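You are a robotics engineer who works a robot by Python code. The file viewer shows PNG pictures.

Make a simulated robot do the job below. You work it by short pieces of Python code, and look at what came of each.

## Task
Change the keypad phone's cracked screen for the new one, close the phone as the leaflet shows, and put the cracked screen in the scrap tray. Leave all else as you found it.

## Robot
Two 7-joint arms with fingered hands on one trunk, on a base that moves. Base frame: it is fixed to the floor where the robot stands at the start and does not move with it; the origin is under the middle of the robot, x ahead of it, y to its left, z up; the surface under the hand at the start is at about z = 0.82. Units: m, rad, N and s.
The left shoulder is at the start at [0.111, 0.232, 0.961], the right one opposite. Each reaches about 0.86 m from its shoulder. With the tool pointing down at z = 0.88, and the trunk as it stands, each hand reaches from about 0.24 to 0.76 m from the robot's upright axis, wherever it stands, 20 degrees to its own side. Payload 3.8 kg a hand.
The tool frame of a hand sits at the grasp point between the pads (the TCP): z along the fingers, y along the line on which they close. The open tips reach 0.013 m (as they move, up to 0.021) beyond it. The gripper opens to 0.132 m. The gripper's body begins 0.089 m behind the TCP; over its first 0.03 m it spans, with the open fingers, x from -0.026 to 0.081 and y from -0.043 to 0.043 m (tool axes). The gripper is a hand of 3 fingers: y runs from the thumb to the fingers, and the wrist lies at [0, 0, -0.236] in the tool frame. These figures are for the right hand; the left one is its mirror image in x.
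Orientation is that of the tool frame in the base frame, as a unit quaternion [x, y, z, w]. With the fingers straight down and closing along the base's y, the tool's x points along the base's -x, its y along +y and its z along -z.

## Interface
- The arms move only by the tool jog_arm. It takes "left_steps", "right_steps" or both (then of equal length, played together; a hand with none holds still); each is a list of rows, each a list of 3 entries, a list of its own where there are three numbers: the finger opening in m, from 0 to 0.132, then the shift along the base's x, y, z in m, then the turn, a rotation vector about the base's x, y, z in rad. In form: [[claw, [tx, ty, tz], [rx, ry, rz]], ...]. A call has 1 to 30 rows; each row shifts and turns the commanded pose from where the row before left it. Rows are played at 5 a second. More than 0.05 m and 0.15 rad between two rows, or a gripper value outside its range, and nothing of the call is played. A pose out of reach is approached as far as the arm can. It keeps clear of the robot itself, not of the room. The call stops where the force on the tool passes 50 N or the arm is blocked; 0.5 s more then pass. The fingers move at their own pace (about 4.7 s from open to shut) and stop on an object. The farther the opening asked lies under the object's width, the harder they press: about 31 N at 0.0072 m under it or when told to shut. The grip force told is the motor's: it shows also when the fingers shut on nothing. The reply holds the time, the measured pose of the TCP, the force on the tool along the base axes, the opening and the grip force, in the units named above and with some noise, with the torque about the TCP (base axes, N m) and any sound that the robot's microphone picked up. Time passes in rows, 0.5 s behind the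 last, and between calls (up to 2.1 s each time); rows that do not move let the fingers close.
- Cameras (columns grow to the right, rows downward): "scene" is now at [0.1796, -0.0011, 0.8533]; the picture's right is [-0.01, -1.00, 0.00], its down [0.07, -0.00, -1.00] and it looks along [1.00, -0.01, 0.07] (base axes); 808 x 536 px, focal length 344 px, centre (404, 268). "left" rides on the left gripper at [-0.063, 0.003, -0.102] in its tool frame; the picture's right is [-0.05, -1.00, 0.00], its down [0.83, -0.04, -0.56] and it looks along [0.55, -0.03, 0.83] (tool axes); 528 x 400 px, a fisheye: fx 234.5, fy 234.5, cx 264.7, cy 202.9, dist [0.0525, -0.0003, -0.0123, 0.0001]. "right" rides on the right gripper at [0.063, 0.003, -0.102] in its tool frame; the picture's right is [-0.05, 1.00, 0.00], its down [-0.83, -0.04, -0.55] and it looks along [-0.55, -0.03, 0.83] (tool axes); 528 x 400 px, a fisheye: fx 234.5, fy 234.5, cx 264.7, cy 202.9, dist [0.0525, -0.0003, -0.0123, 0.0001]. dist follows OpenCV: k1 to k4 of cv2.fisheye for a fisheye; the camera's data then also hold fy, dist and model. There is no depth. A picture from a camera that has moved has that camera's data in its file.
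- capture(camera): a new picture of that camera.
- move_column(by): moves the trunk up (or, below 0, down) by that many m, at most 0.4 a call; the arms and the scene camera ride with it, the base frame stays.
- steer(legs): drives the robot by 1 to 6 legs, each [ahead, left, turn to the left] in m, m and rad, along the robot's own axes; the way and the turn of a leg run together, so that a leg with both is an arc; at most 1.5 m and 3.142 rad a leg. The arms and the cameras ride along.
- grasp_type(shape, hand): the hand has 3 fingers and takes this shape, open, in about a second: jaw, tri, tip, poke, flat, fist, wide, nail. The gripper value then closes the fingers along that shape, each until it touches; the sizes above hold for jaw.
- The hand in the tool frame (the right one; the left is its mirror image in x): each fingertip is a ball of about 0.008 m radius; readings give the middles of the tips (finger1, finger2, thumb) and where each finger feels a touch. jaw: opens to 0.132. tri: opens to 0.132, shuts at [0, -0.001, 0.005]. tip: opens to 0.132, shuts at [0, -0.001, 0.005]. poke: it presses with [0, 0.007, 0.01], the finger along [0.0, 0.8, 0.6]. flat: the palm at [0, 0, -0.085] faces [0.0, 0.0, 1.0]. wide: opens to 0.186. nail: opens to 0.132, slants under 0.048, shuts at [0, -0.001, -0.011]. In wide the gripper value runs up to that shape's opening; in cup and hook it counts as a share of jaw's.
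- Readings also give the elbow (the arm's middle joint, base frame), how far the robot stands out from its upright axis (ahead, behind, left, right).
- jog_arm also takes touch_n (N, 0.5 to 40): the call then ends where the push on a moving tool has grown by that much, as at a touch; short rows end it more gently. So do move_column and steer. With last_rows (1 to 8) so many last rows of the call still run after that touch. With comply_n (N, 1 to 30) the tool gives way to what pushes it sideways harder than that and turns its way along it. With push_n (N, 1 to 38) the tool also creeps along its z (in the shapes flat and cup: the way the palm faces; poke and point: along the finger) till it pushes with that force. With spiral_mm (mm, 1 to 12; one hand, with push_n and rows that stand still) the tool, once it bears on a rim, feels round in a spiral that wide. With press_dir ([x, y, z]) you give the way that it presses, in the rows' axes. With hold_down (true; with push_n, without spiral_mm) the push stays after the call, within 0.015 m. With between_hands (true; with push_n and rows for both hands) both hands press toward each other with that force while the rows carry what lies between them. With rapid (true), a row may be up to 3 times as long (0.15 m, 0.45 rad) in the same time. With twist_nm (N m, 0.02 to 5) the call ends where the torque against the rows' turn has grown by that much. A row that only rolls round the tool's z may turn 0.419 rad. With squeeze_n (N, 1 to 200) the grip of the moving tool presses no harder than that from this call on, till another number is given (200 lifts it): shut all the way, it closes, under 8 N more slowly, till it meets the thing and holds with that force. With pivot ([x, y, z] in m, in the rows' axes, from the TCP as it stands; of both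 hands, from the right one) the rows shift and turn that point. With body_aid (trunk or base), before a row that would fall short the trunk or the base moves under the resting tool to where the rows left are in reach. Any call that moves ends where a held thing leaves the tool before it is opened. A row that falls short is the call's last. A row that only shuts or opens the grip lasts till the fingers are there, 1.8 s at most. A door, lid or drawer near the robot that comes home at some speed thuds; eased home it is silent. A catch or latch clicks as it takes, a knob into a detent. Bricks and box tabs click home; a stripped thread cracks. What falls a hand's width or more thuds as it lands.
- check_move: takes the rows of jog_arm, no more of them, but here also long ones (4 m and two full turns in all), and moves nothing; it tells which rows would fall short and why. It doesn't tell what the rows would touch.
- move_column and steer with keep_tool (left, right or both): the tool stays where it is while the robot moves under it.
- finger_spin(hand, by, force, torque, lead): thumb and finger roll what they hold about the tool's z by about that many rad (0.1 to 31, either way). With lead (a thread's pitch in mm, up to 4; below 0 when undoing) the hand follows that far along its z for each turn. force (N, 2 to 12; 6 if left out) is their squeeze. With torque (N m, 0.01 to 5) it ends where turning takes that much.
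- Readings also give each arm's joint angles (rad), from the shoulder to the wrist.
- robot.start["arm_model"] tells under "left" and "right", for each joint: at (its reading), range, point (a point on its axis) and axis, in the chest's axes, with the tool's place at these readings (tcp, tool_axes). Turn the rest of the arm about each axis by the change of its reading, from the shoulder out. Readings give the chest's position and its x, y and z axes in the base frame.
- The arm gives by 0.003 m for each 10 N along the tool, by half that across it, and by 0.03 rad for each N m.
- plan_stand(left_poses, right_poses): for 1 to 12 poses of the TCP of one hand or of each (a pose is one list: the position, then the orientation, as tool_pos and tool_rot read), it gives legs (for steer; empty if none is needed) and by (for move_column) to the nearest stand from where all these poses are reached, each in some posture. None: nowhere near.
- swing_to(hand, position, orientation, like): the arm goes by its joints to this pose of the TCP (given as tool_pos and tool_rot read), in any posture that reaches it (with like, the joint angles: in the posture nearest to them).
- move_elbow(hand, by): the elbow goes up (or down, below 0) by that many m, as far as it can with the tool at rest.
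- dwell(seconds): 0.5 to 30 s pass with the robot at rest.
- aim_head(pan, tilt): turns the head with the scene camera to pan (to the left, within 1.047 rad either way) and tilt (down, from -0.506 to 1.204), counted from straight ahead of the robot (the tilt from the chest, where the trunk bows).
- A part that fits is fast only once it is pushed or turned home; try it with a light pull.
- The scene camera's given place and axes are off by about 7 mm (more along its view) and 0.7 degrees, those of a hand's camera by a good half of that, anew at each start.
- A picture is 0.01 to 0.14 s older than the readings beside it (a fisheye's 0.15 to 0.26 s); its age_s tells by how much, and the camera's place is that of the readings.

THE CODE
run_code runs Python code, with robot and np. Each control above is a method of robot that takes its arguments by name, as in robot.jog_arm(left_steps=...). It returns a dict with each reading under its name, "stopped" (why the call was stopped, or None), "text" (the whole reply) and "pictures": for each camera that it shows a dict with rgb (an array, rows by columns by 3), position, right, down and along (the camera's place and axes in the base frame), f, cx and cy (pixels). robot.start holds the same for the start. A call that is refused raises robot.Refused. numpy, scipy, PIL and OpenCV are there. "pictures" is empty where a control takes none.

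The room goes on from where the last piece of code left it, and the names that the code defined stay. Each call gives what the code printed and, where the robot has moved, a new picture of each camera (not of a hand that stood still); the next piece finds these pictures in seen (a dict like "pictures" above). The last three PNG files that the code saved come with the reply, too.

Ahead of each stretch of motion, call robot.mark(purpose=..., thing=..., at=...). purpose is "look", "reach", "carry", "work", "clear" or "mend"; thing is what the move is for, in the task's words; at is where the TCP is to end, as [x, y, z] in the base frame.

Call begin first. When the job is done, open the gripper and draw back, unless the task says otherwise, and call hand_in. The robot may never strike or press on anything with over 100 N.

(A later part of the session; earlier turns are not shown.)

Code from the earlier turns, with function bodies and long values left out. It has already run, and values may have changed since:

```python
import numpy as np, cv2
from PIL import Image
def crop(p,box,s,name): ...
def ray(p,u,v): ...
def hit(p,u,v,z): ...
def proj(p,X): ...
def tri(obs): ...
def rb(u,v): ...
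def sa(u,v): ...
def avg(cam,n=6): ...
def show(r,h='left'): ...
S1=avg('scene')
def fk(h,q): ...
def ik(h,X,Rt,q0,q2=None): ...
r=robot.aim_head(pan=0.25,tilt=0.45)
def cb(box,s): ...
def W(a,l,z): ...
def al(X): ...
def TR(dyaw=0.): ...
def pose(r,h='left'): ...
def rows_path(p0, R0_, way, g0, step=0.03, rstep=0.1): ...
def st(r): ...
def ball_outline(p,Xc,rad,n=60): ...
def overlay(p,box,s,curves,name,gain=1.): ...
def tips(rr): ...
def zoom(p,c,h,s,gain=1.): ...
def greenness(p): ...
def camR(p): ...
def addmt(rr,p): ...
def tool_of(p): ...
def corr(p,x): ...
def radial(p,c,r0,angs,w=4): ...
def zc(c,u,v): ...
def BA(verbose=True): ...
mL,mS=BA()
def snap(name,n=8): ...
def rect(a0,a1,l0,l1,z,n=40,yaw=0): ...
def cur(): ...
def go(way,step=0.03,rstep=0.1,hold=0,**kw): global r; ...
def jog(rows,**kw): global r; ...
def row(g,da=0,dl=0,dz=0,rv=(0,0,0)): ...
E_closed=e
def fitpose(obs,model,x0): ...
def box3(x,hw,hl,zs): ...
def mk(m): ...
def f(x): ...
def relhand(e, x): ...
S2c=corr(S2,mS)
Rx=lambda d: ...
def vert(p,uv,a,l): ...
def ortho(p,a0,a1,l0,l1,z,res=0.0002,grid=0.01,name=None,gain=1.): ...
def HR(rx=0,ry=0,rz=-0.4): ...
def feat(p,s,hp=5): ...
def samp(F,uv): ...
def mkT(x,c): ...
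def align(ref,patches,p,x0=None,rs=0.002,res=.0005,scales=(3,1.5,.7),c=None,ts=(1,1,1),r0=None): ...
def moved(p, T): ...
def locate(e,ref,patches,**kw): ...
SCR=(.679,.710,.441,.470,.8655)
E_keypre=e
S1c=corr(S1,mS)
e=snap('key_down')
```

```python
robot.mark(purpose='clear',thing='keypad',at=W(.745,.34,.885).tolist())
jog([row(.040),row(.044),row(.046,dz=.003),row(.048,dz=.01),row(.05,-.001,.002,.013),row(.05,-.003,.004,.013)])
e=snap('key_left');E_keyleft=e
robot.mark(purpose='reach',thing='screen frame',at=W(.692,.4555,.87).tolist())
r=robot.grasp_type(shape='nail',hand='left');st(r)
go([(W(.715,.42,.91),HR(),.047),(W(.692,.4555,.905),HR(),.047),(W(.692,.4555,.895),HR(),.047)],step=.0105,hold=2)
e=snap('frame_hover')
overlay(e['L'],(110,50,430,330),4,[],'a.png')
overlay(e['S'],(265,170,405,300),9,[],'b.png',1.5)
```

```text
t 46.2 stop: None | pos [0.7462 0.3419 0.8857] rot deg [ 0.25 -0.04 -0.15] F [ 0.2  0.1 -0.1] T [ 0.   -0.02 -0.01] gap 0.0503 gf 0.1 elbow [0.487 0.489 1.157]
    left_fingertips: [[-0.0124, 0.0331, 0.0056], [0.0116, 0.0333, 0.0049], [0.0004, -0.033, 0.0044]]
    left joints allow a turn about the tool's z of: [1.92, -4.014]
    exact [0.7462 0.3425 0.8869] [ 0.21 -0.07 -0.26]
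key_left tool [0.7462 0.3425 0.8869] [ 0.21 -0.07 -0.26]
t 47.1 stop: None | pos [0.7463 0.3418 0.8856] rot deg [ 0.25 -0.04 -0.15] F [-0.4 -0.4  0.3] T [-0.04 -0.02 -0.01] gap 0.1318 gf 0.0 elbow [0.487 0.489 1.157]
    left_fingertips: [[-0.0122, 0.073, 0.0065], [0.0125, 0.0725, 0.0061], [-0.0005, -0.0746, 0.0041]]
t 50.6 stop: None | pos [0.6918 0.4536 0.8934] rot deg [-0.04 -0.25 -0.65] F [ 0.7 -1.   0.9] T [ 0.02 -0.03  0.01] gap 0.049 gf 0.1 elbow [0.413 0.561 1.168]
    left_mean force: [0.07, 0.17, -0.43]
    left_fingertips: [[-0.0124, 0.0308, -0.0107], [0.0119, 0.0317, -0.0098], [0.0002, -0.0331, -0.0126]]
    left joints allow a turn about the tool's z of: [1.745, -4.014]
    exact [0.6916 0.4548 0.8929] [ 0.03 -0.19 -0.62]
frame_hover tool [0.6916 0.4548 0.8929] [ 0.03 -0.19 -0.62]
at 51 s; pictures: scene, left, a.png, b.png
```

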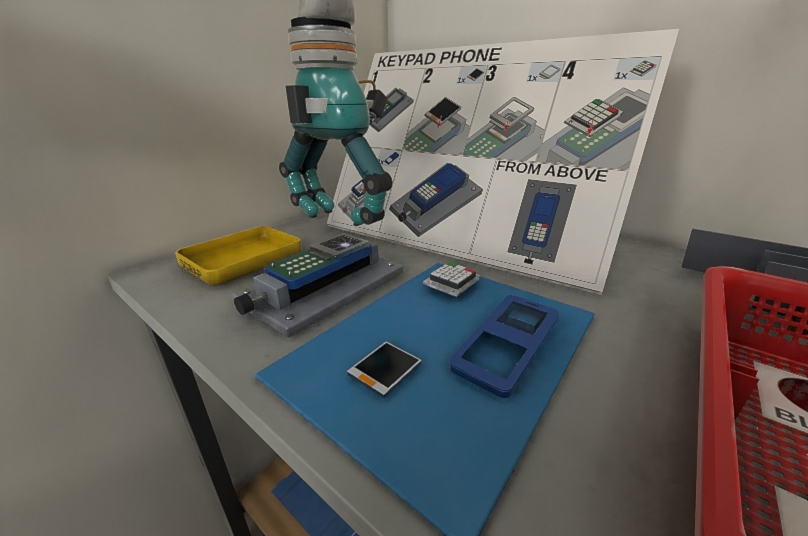

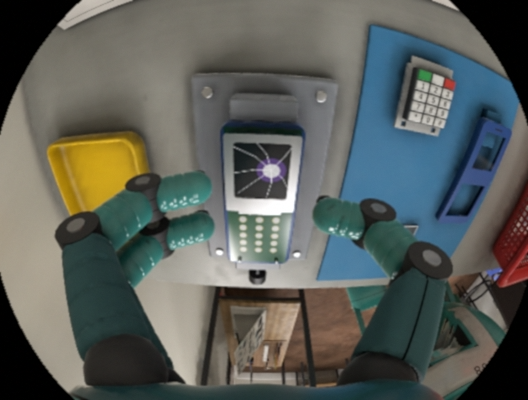

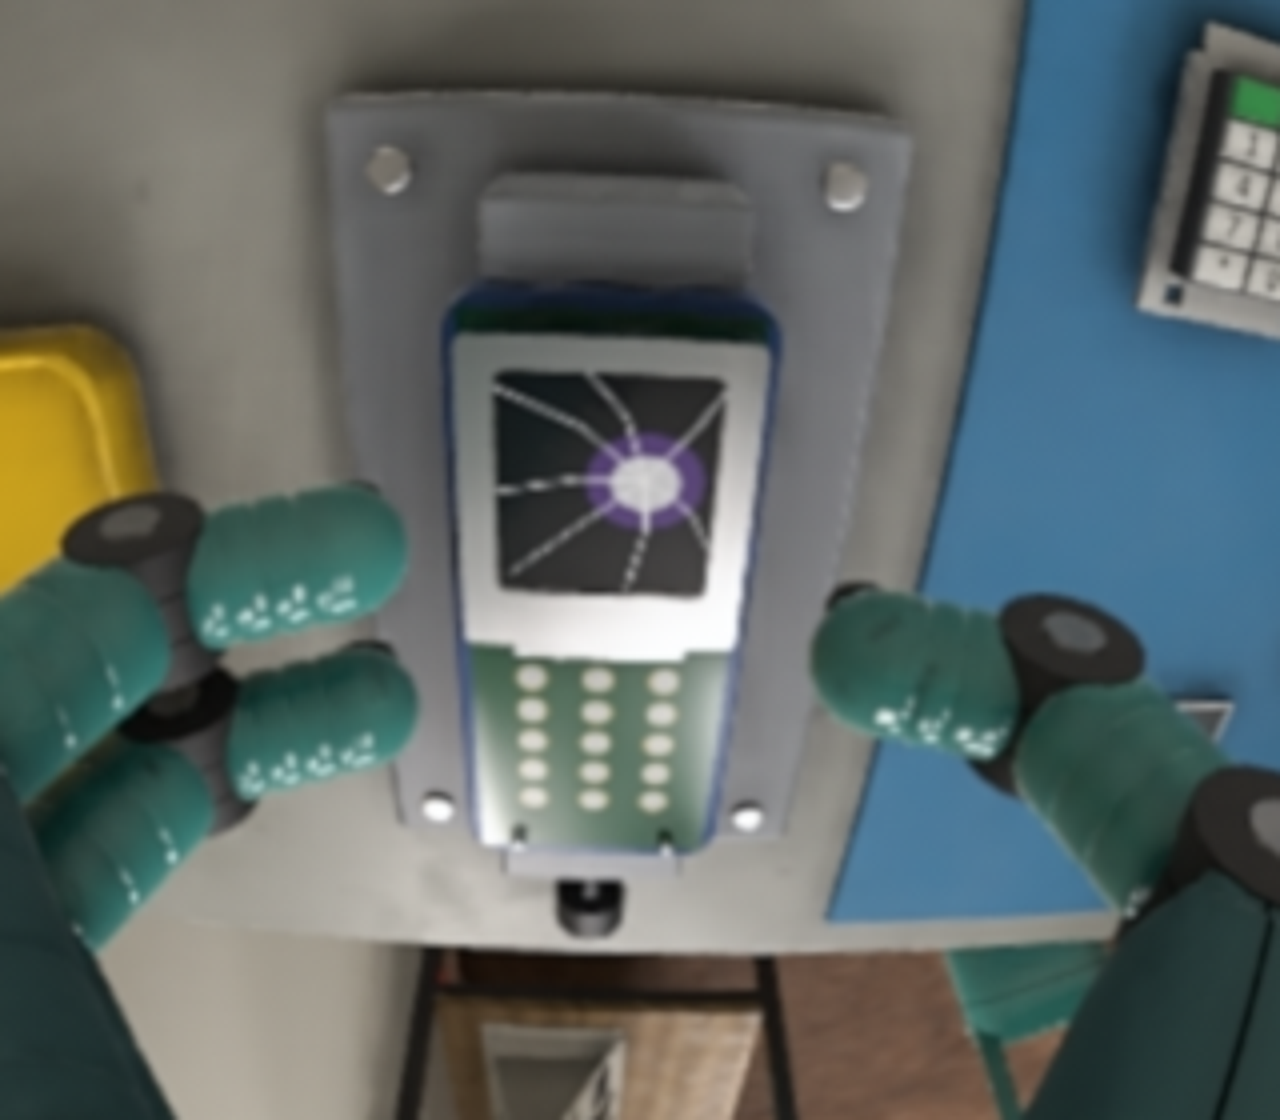

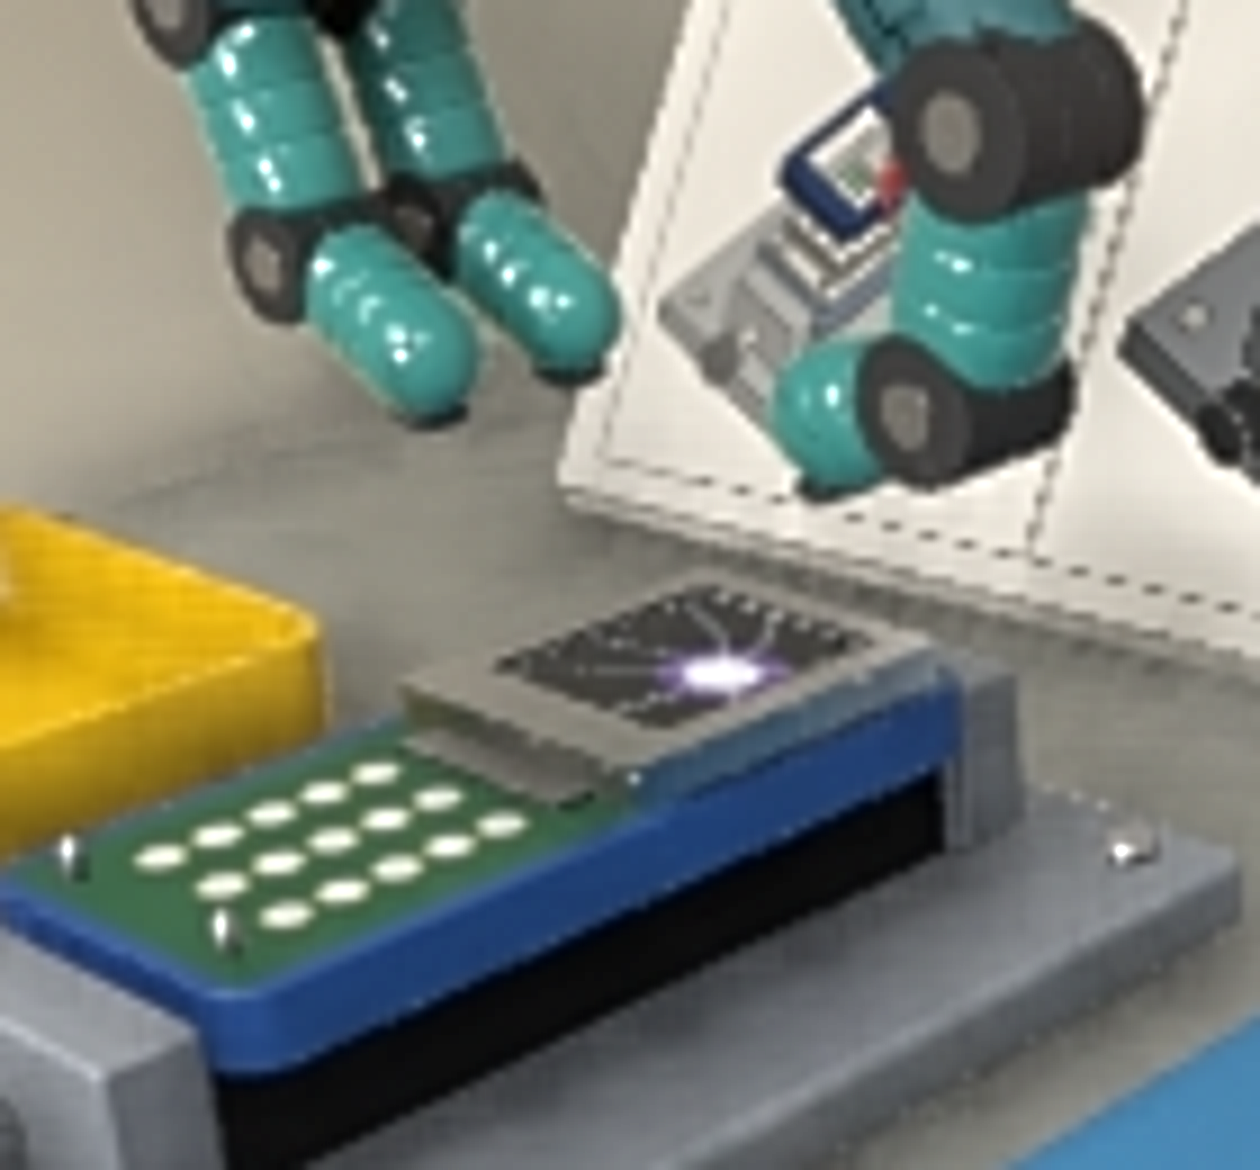

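```python
e=snap('frame_hover2');E_fh=e
aL5=cb((110,50),4);aS5=cb((265,170),9)
locate(e,E_keypre['Lt'],[(.669,.716,.436,.475,.866)])
def intool(X,e): return (X-e['t'])@e['R']
for n,u,v in [('f1',(348,546),(562,318)),('f2',(362,704),(420,358)),('th',(875,655),(838,413))]:
    X,er=tri([(e['L'],*aL5(*u)),(e['S'],*aS5(*v))]);print(n,intool(X,e),er)
a=overlay(e['L'],(150,160,230,255),8,[],None,1.5);b=overlay(e['L'],(300,160,400,255),8,[],None,1.5)
Image.fromarray(np.hstack([a,b])).save('a.png')
ortho(e['Lt'],.6,.735,.415,.495,.8665,res=.00015,name='b.png')
overlay(e['S'],(285,180,395,235),13,[],'c.png',1.5)
```

```text
frame_hover2 tool [0.6916 0.4548 0.8929] [ 0.03 -0.19 -0.62]
frame_hover2 true tool [0.693  0.4537 0.8939] [ 0.05 -0.23 -0.55] ncc 0.95 cam-read [-1.3481  1.0803 -1.0543] pos-read [-1.2253 -0.1368 -0.5479]
f1 [-0.0122  0.0311 -0.0111] [array([-0.,  0.]), array([0., 0.])]
f2 [ 0.0107  0.0318 -0.0111] [array([ 0.4, -0.5]), array([-0.2, -0.2])]
th [-0.0015 -0.0313 -0.0134] [array([ 0.8, -0.7]), array([-0.5, -0.1])]
at 51 s; pictures: a.png, b.png, c.png
```

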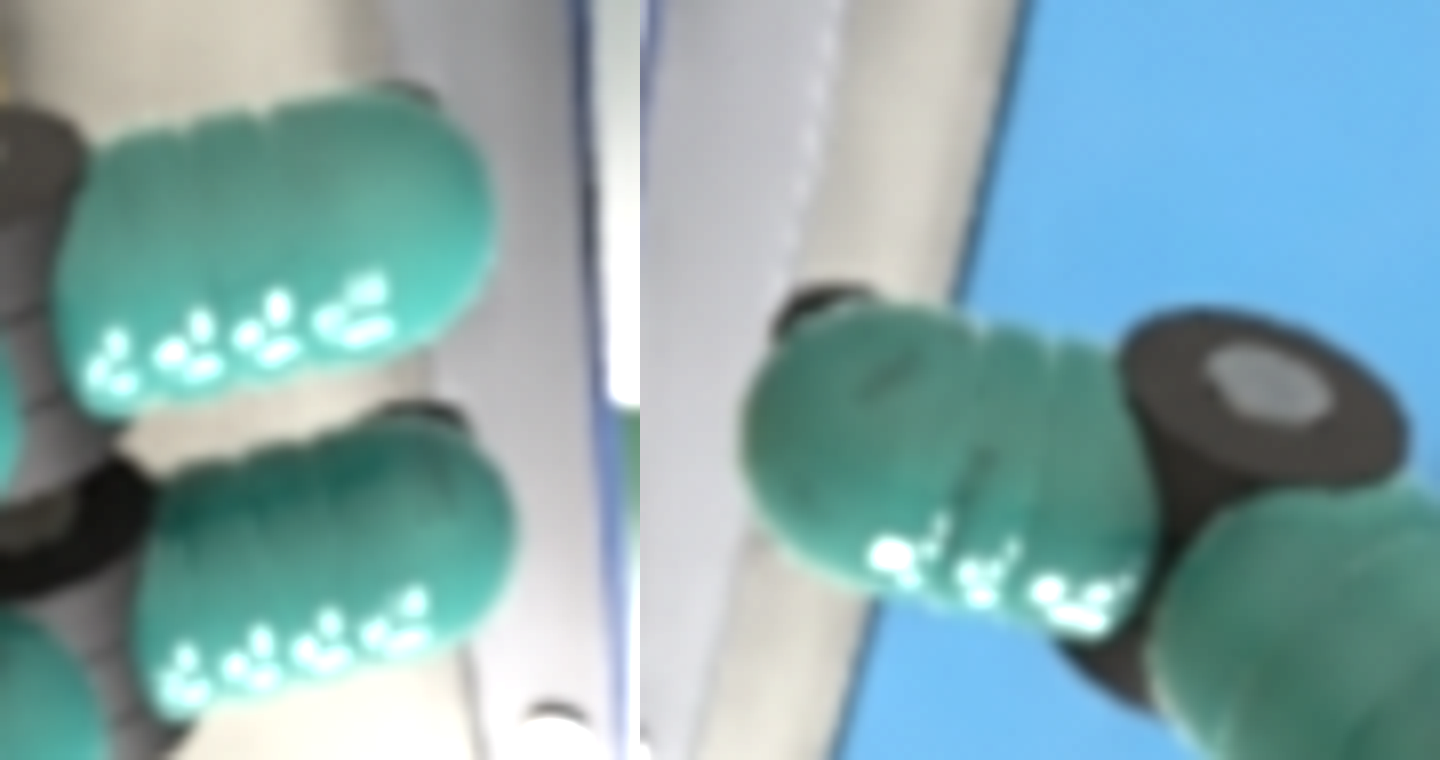

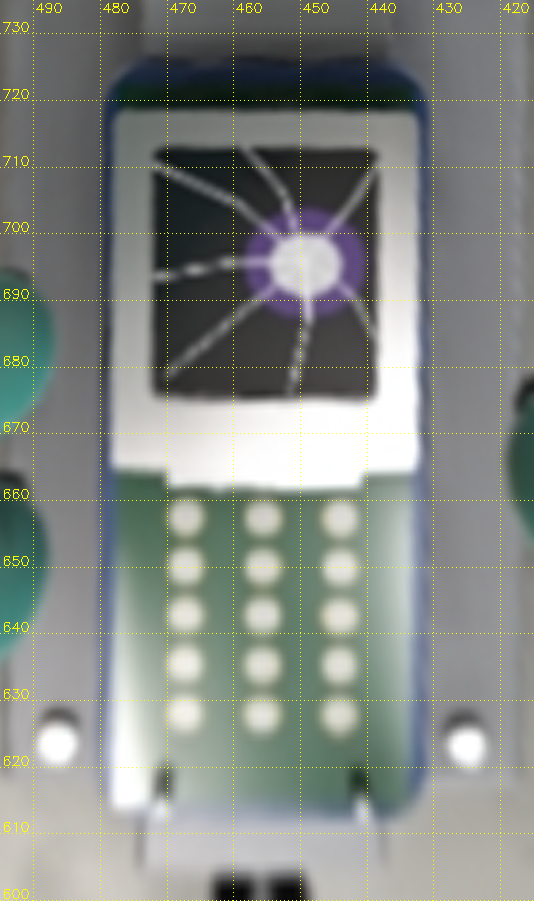

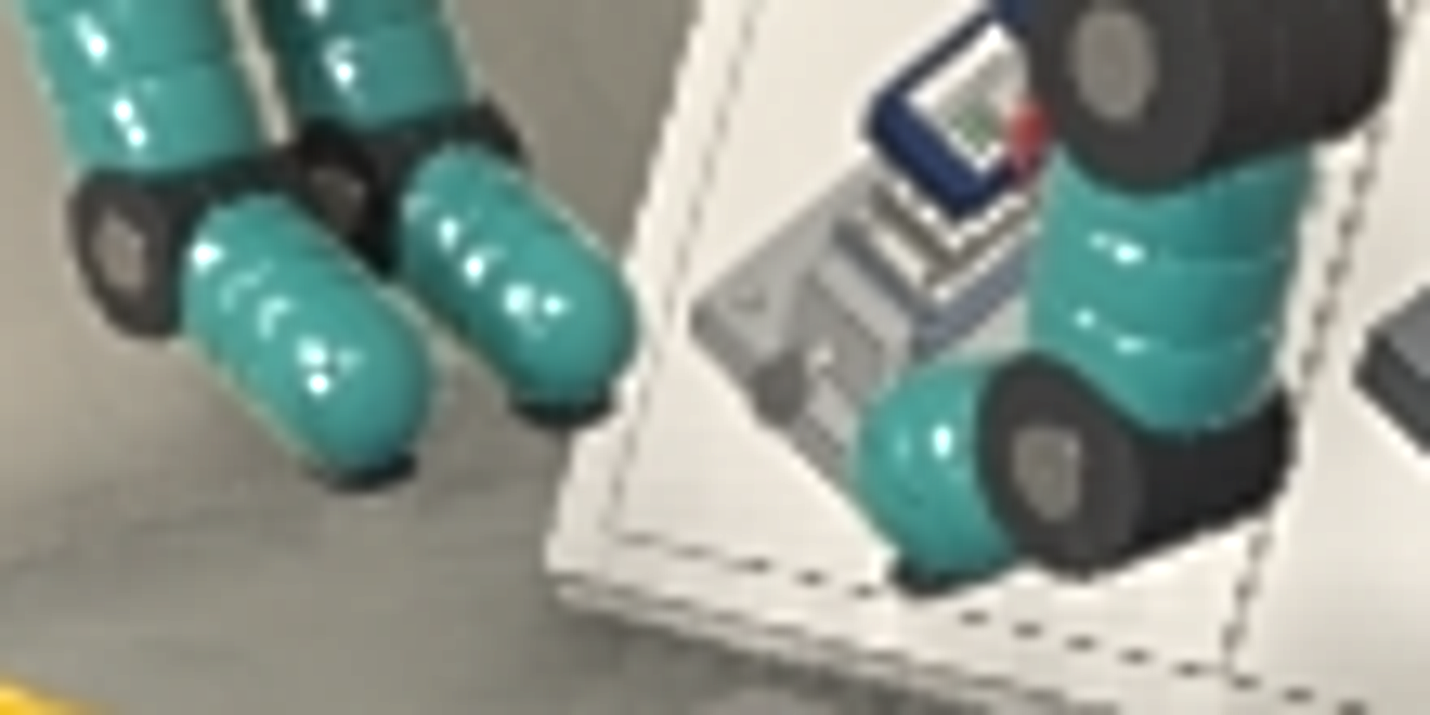

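```python
def toolhit(e,uv,zt,cam='L'):
    p=e[cam];d=ray(p,*uv)@e['R'];o=intool(p['position'],e);return o+d*(zt-o[2])/d[2]
zA=cb((150,160),8);zB=cb((300,160),8);zS=cb((285,180),13)
for zt in(-.004,-.003,-.002):
    print(zt,'th',toolhit(e,zB(134,325),zt),toolhit(e,zB(190,283),zt),toolhit(e,zS(893,578),zt,'S'),toolhit(e,zS(935,594),zt,'S'),'\n   f1',toolhit(e,zA(441,105),zt),toolhit(e,zA(390,81),zt),toolhit(e,zS(570,427),zt,'S'),toolhit(e,zS(613,405),zt,'S'),'\n   f2',toolhit(e,zA(472,432),zt),toolhit(e,zS(370,491),zt,'S'))
for n,u,v in [('d1',(533,678),(377,772)),('d3',(664,681),(502,825)),('d13',(534,797),(160,857)),('d15',(653,801),(287,916)),('frNL',(466,641),(400,685)),('frNR',(738,651),(633,770)),('frFR',(773,345),(935,642)),('spot',(645,484),(727,675))]:
    X,er=tri([(e['Lt'],*aL5(*u)),(e['S'],*aS5(*v))]);print(n,al(X),er)
```

```text
-0.004 th [-0.0023 -0.0265 -0.004 ] [-0.0056 -0.0296 -0.004 ] [ 0.0021 -0.0281 -0.004 ] [ 0.0027 -0.0337 -0.004 ] 
   f1 [-0.0155  0.0285 -0.004 ] [-0.017   0.0315 -0.004 ] [-0.0084  0.0251 -0.004 ] [-0.0153  0.0273 -0.004 ] 
   f2 [ 0.0085  0.0287 -0.004 ] [ 0.0147  0.0242 -0.004 ]
-0.003 th [-0.0016 -0.0269 -0.003 ] [-0.005 -0.03  -0.003] [ 0.0002 -0.026  -0.003 ] [ 0.0008 -0.0316 -0.003 ] 
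   f1 [-0.0149  0.0288 -0.003 ] [-0.0165  0.0318 -0.003 ] [-0.0104  0.0277 -0.003 ] [-0.0174  0.0299 -0.003 ] 
   f2 [ 0.0093  0.0289 -0.003 ] [ 0.0129  0.0268 -0.003 ]
-0.002 th [-0.001  -0.0272 -0.002 ] [-0.0043 -0.0303 -0.002 ] [-0.0018 -0.0238 -0.002 ] [-0.0012 -0.0295 -0.002 ] 
   f1 [-0.0144  0.0291 -0.002 ] [-0.016   0.0321 -0.002 ] [-0.0125  0.0303 -0.002 ] [-0.0195  0.0325 -0.002 ] 
   f2 [ 0.01    0.0292 -0.002 ] [ 0.011   0.0293 -0.002 ]
d1 [0.6535 0.4673 0.8613] [array([ 0.1, -0.1]), array([-0.1, -0. ])]
d3 [0.6534 0.4435 0.861 ] [array([ 0.1, -0.1]), array([-0.1, -0. ])]
d13 [0.6229 0.4677 0.8611] [array([ 0. , -0.1]), array([-0., -0.])]
d15 [0.6227 0.4436 0.8611] [array([ 0.2, -0.2]), array([-0.2, -0.1])]
frNL [0.6655 0.4779 0.8665] [array([ 0.5, -0.6]), array([-0.4, -0.2])]
frNR [0.6648 0.432  0.8673] [array([-0.2,  0.2]), array([0.2, 0. ])]
frFR [0.7181 0.4326 0.8669] [array([-0.8,  0.7]), array([0.5, 0. ])]
spot [0.6951 0.4491 0.8655] [array([ 0.4, -0.3]), array([-0.3, -0.1])]
at 51 s; pictures: none, as the robot has not moved
```

```python
def gofrom(e,way,step=0.01,rstep=0.05,hold=0,extra=[],**kw):
    rows=rows_path(W(*e['tt']),e['Rt'],way,None,step,rstep)+extra
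    rows+=[[rows[-1][0],[0,0,0],[0,0,0]]]*hold
    return jog(rows,**kw)
DOTS=(.618,.657,.439,.472,.861);FRM=(.672,.716,.4355,.475,.8665)
gofrom(e,[(W(.691,.456,.872),HR(-1.5,0,-.3),.047),(W(.691,.456,.8592),HR(-1.5,0,-.3),.047)],step=.005,hold=1,touch_n=2)
e=snap('frame_at');locate(e,E_fh['Lt'],[DOTS,FRM])
overlay(e['L'],(150,90,380,300),5.5,[],'a.png')
overlay(e['S'],(285,200,405,290),11,[],'b.png',1.5)
```

```text
t 52.9 stop: None | pos [0.6896 0.4564 0.8593] rot deg [-1.77  0.27 -0.65] F [0.1 0.9 0.2] T [-0.02 -0.01 -0.01] gap 0.049 gf 0.0 elbow [0.416 0.561 1.151]
    left_fingertips: [[-0.0124, 0.0308, -0.0107], [0.0119, 0.0317, -0.0098], [0.0002, -0.0331, -0.0126]]
    left joints allow a turn about the tool's z of: [1.745, -4.189]
    exact [0.6883 0.4571 0.8591] [-1.68  0.19 -0.62]
frame_at tool [0.6883 0.4571 0.8591] [-1.68  0.19 -0.62]
frame_at true tool [0.6891 0.4567 0.8586] [-1.66  0.26 -0.59] ncc 0.95 cam-read [-0.7187  0.4318  0.5379] pos-read [ 0.5279 -0.2629  0.7075]
at 53 s; pictures: scene, left, a.png, b.png
```

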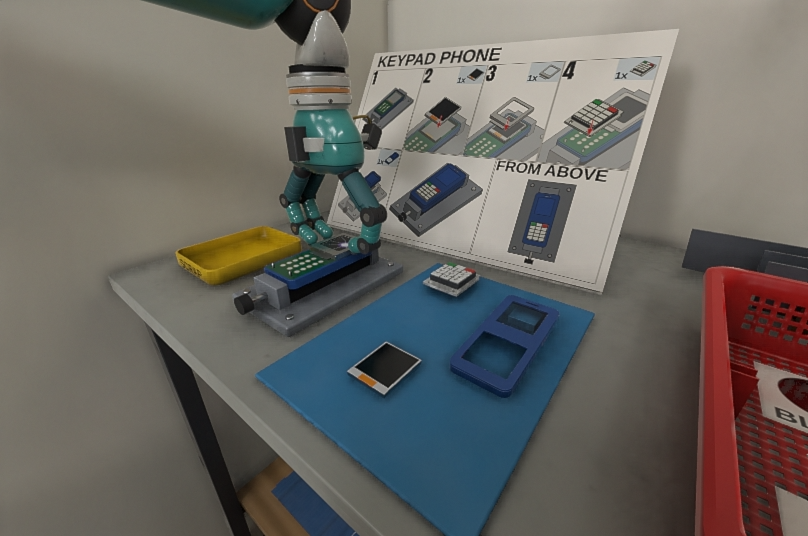

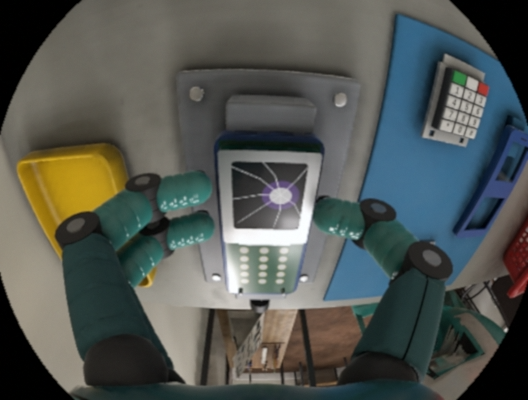

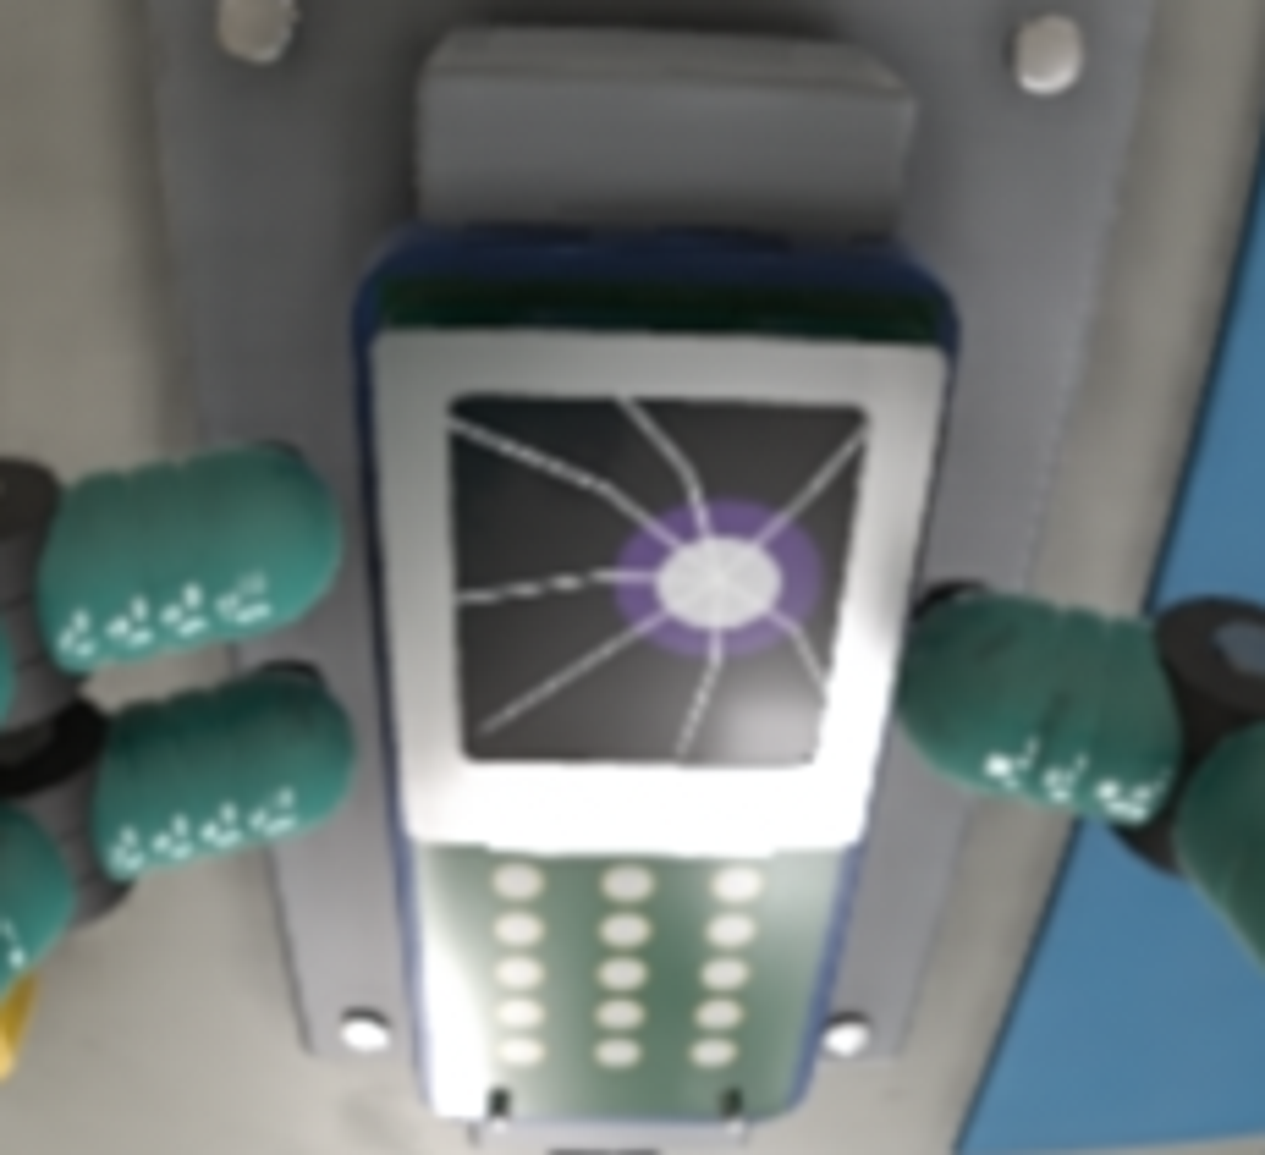

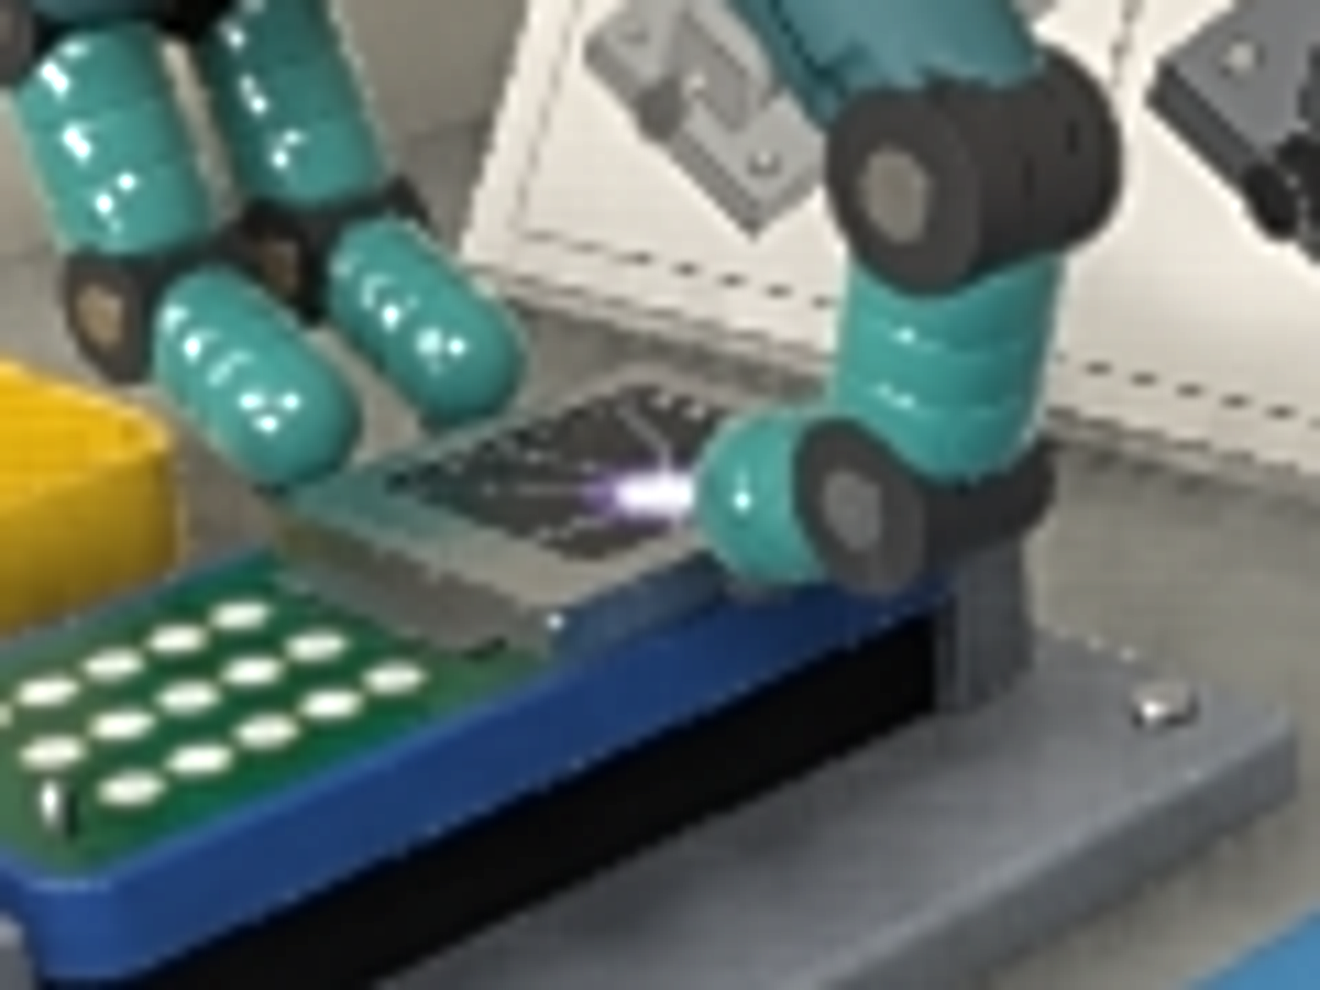

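```python
E_fat=e
jog([row(.047,.0012,-.0008,-.0007),row(.047)]+[row(.038)]*4,squeeze_n=5)
e=snap('frame_grip');locate(e,E_fat['Lt'],[DOTS,FRM])
overlay(e['L'],(150,90,380,300),5.5,[],'a.png')
overlay(e['S'],(285,200,405,290),11,[],'b.png',1.5)
```

```text
t 54.5 stop: None | pos [0.69   0.4556 0.8591] rot deg [-1.77  0.27 -0.65] F [-0.2 -2.3  0.9] T [ 0.01  0.02 -0.02] gap 0.0404 gf 5.0 elbow [0.415 0.56  1.148]
    left_mean force: [-1.12, -1.12, 0.84]
    left_fingertips: [[-0.0122, 0.0275, -0.011], [0.0112, 0.0275, -0.0104], [0.0007, -0.0287, -0.0121]]
    left_touch: [[-0.0121, 0.0222, -0.0084], [0.0111, 0.0218, -0.0083], [0.0002, -0.0229, -0.0054]]
    left joints allow a turn about the tool's z of: [1.745, -4.189]
    exact [0.6901 0.4553 0.859 ] [-1.67  0.06 -0.65]
frame_grip tool [0.6901 0.4553 0.859 ] [-1.67  0.06 -0.65]
frame_grip true tool [0.6905 0.4551 0.8583] [-1.67  0.12 -0.66] ncc 0.99 cam-read [-0.421   0.1943  0.672 ] pos-read [-0.5055  0.5     0.7773]
at 55 s; pictures: scene, left, a.png, b.png
```

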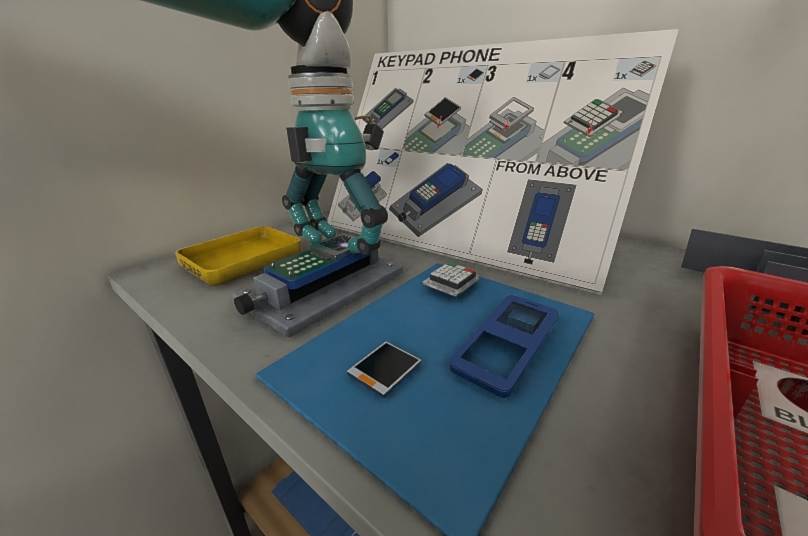

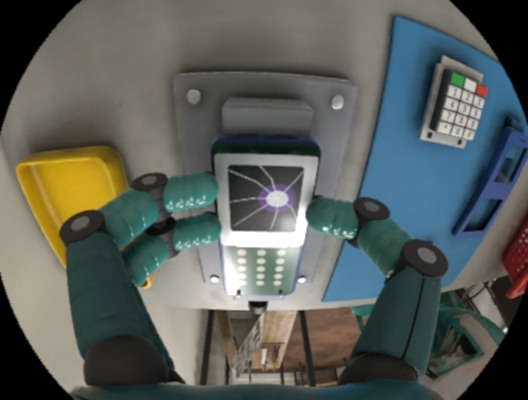

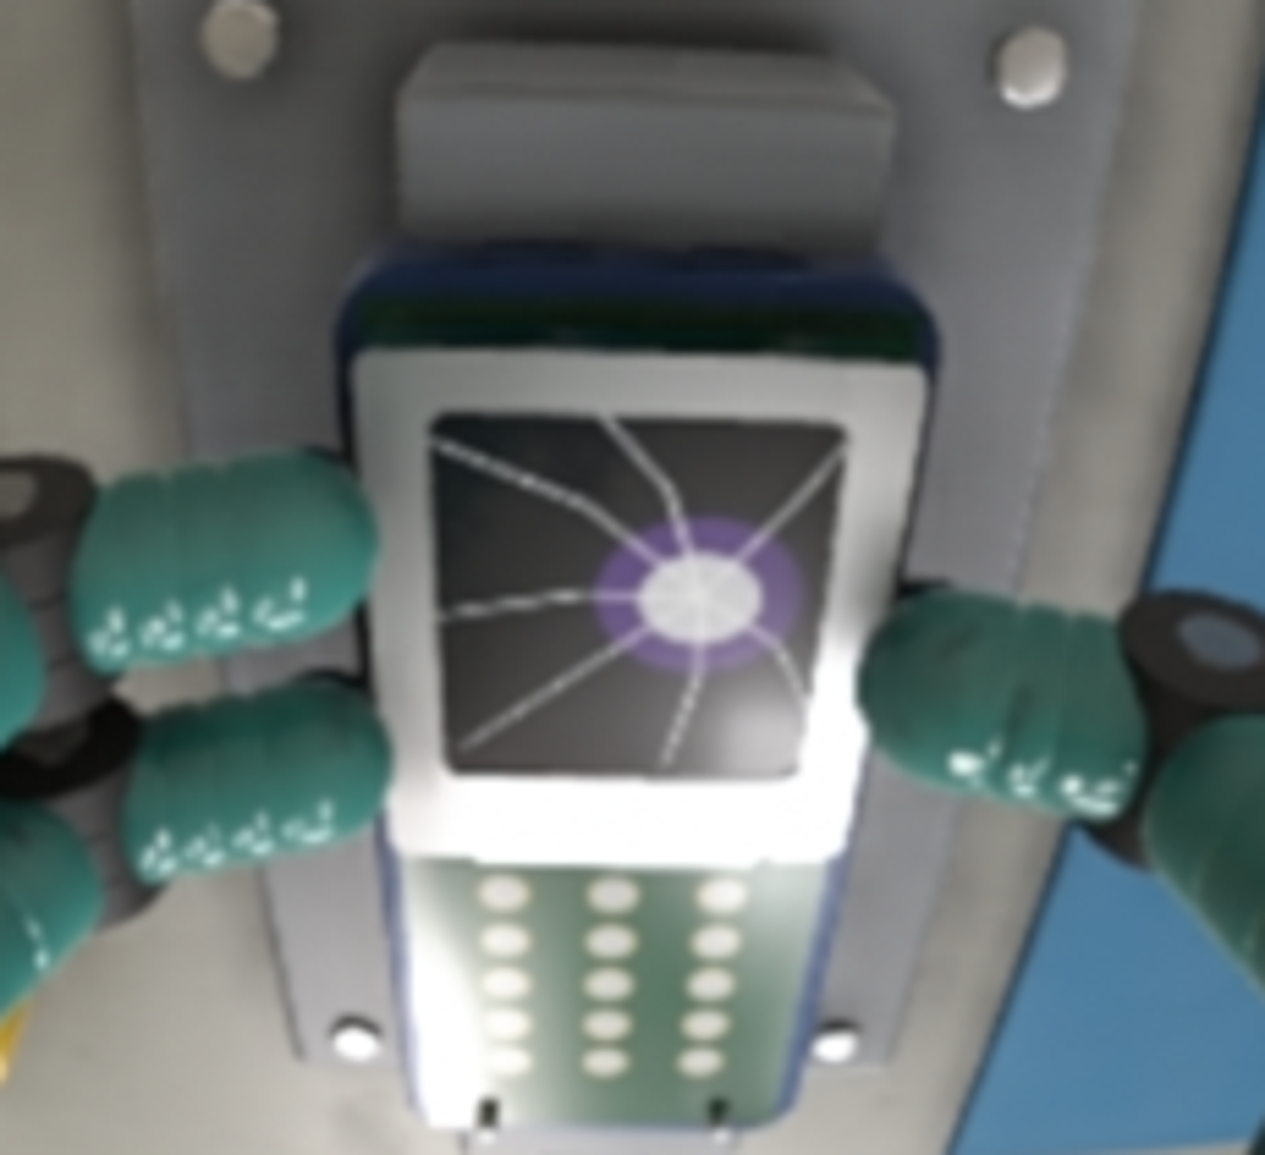

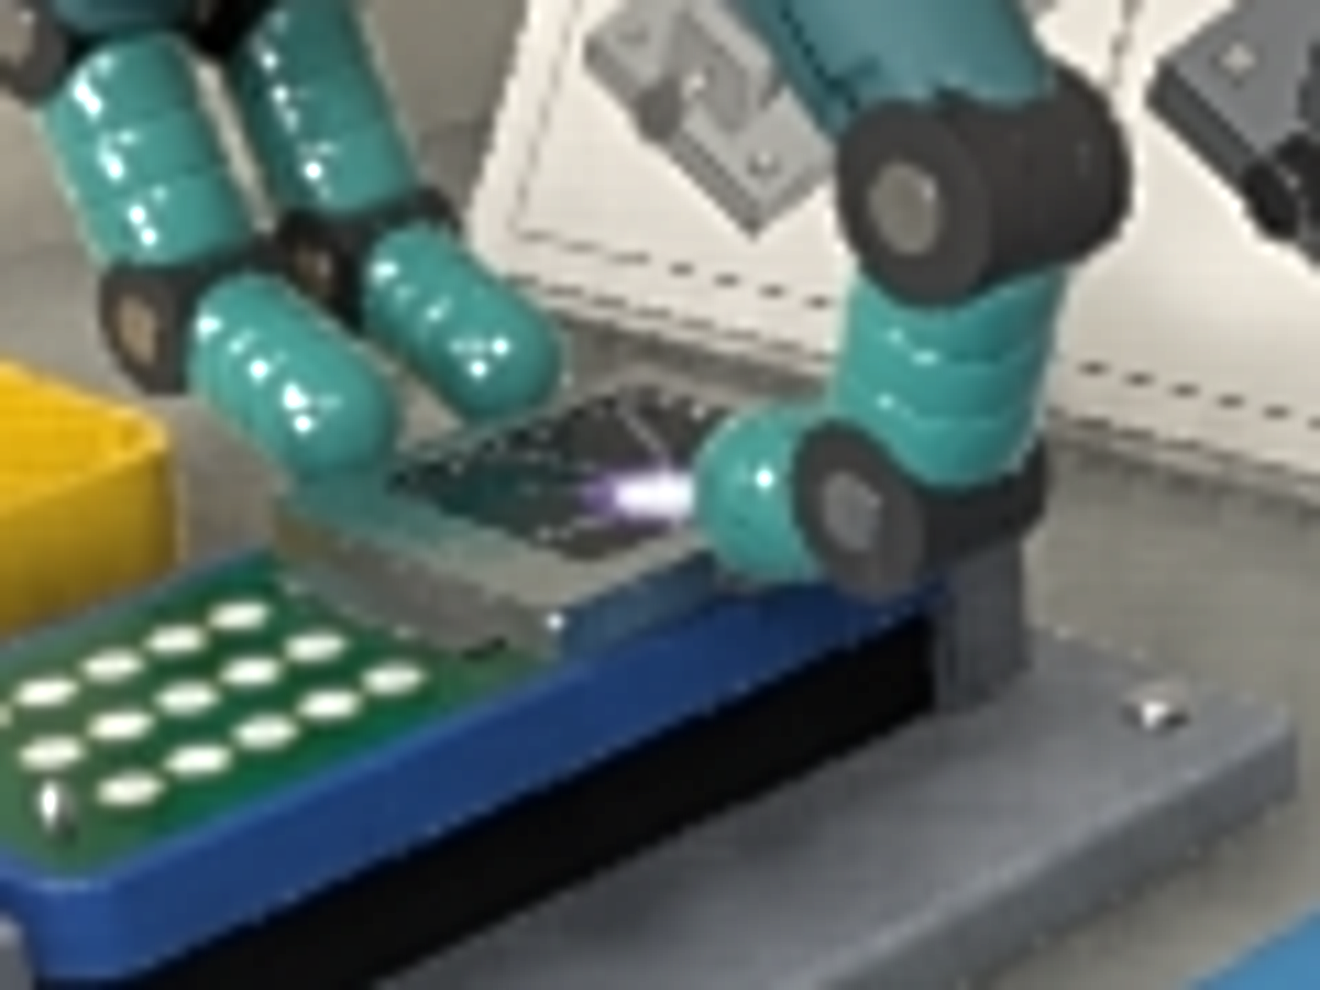

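```python
E_fgrip=e
robot.mark(purpose='work',thing='screen frame: lift it off the phone',at=W(.69,.455,.867).tolist())
jog([row(.038,dz=.001)]*4+[row(.038,dz=.002)]*2,touch_n=4)
e=snap('frame_lift');locate(e,E_fgrip['Lt'],[DOTS])
overlay(e['L'],(150,90,380,300),5.5,[],'a.png')
overlay(e['S'],(285,200,405,290),11,[],'b.png',1.5)
```

```text
t 56.2 stop: None | pos [0.6889 0.457  0.8652] rot deg [-1.66  0.31 -0.65] F [ 0.5 -0.6  0.5] T [-0.02  0.01 -0.01] gap 0.0387 gf 3.0 elbow [0.414 0.564 1.153]
    left_fingertips: [[-0.0122, 0.0275, -0.011], [0.0112, 0.0275, -0.0104], [-0.0002, -0.0283, -0.0114]]
    left_touch: [[-0.0124, 0.0232, -0.0025], [0.0115, 0.0232, -0.0023], [0.0011, -0.0225, -0.0044]]
    left joints allow a turn about the tool's z of: [1.745, -4.189]
    heard: pop
    exact [0.689  0.4566 0.8654] [-1.62  0.23 -0.51]
frame_lift tool [0.689  0.4566 0.8654] [-1.62  0.23 -0.51]
frame_lift true tool [0.6945 0.4565 0.8621] [-1.63  0.27 -0.49] ncc 0.84 cam-read [-5.4748  0.1121  3.2694] pos-read [-5.6111  0.5889  3.0944]
at 56 s; pictures: scene, left, a.png, b.png
```

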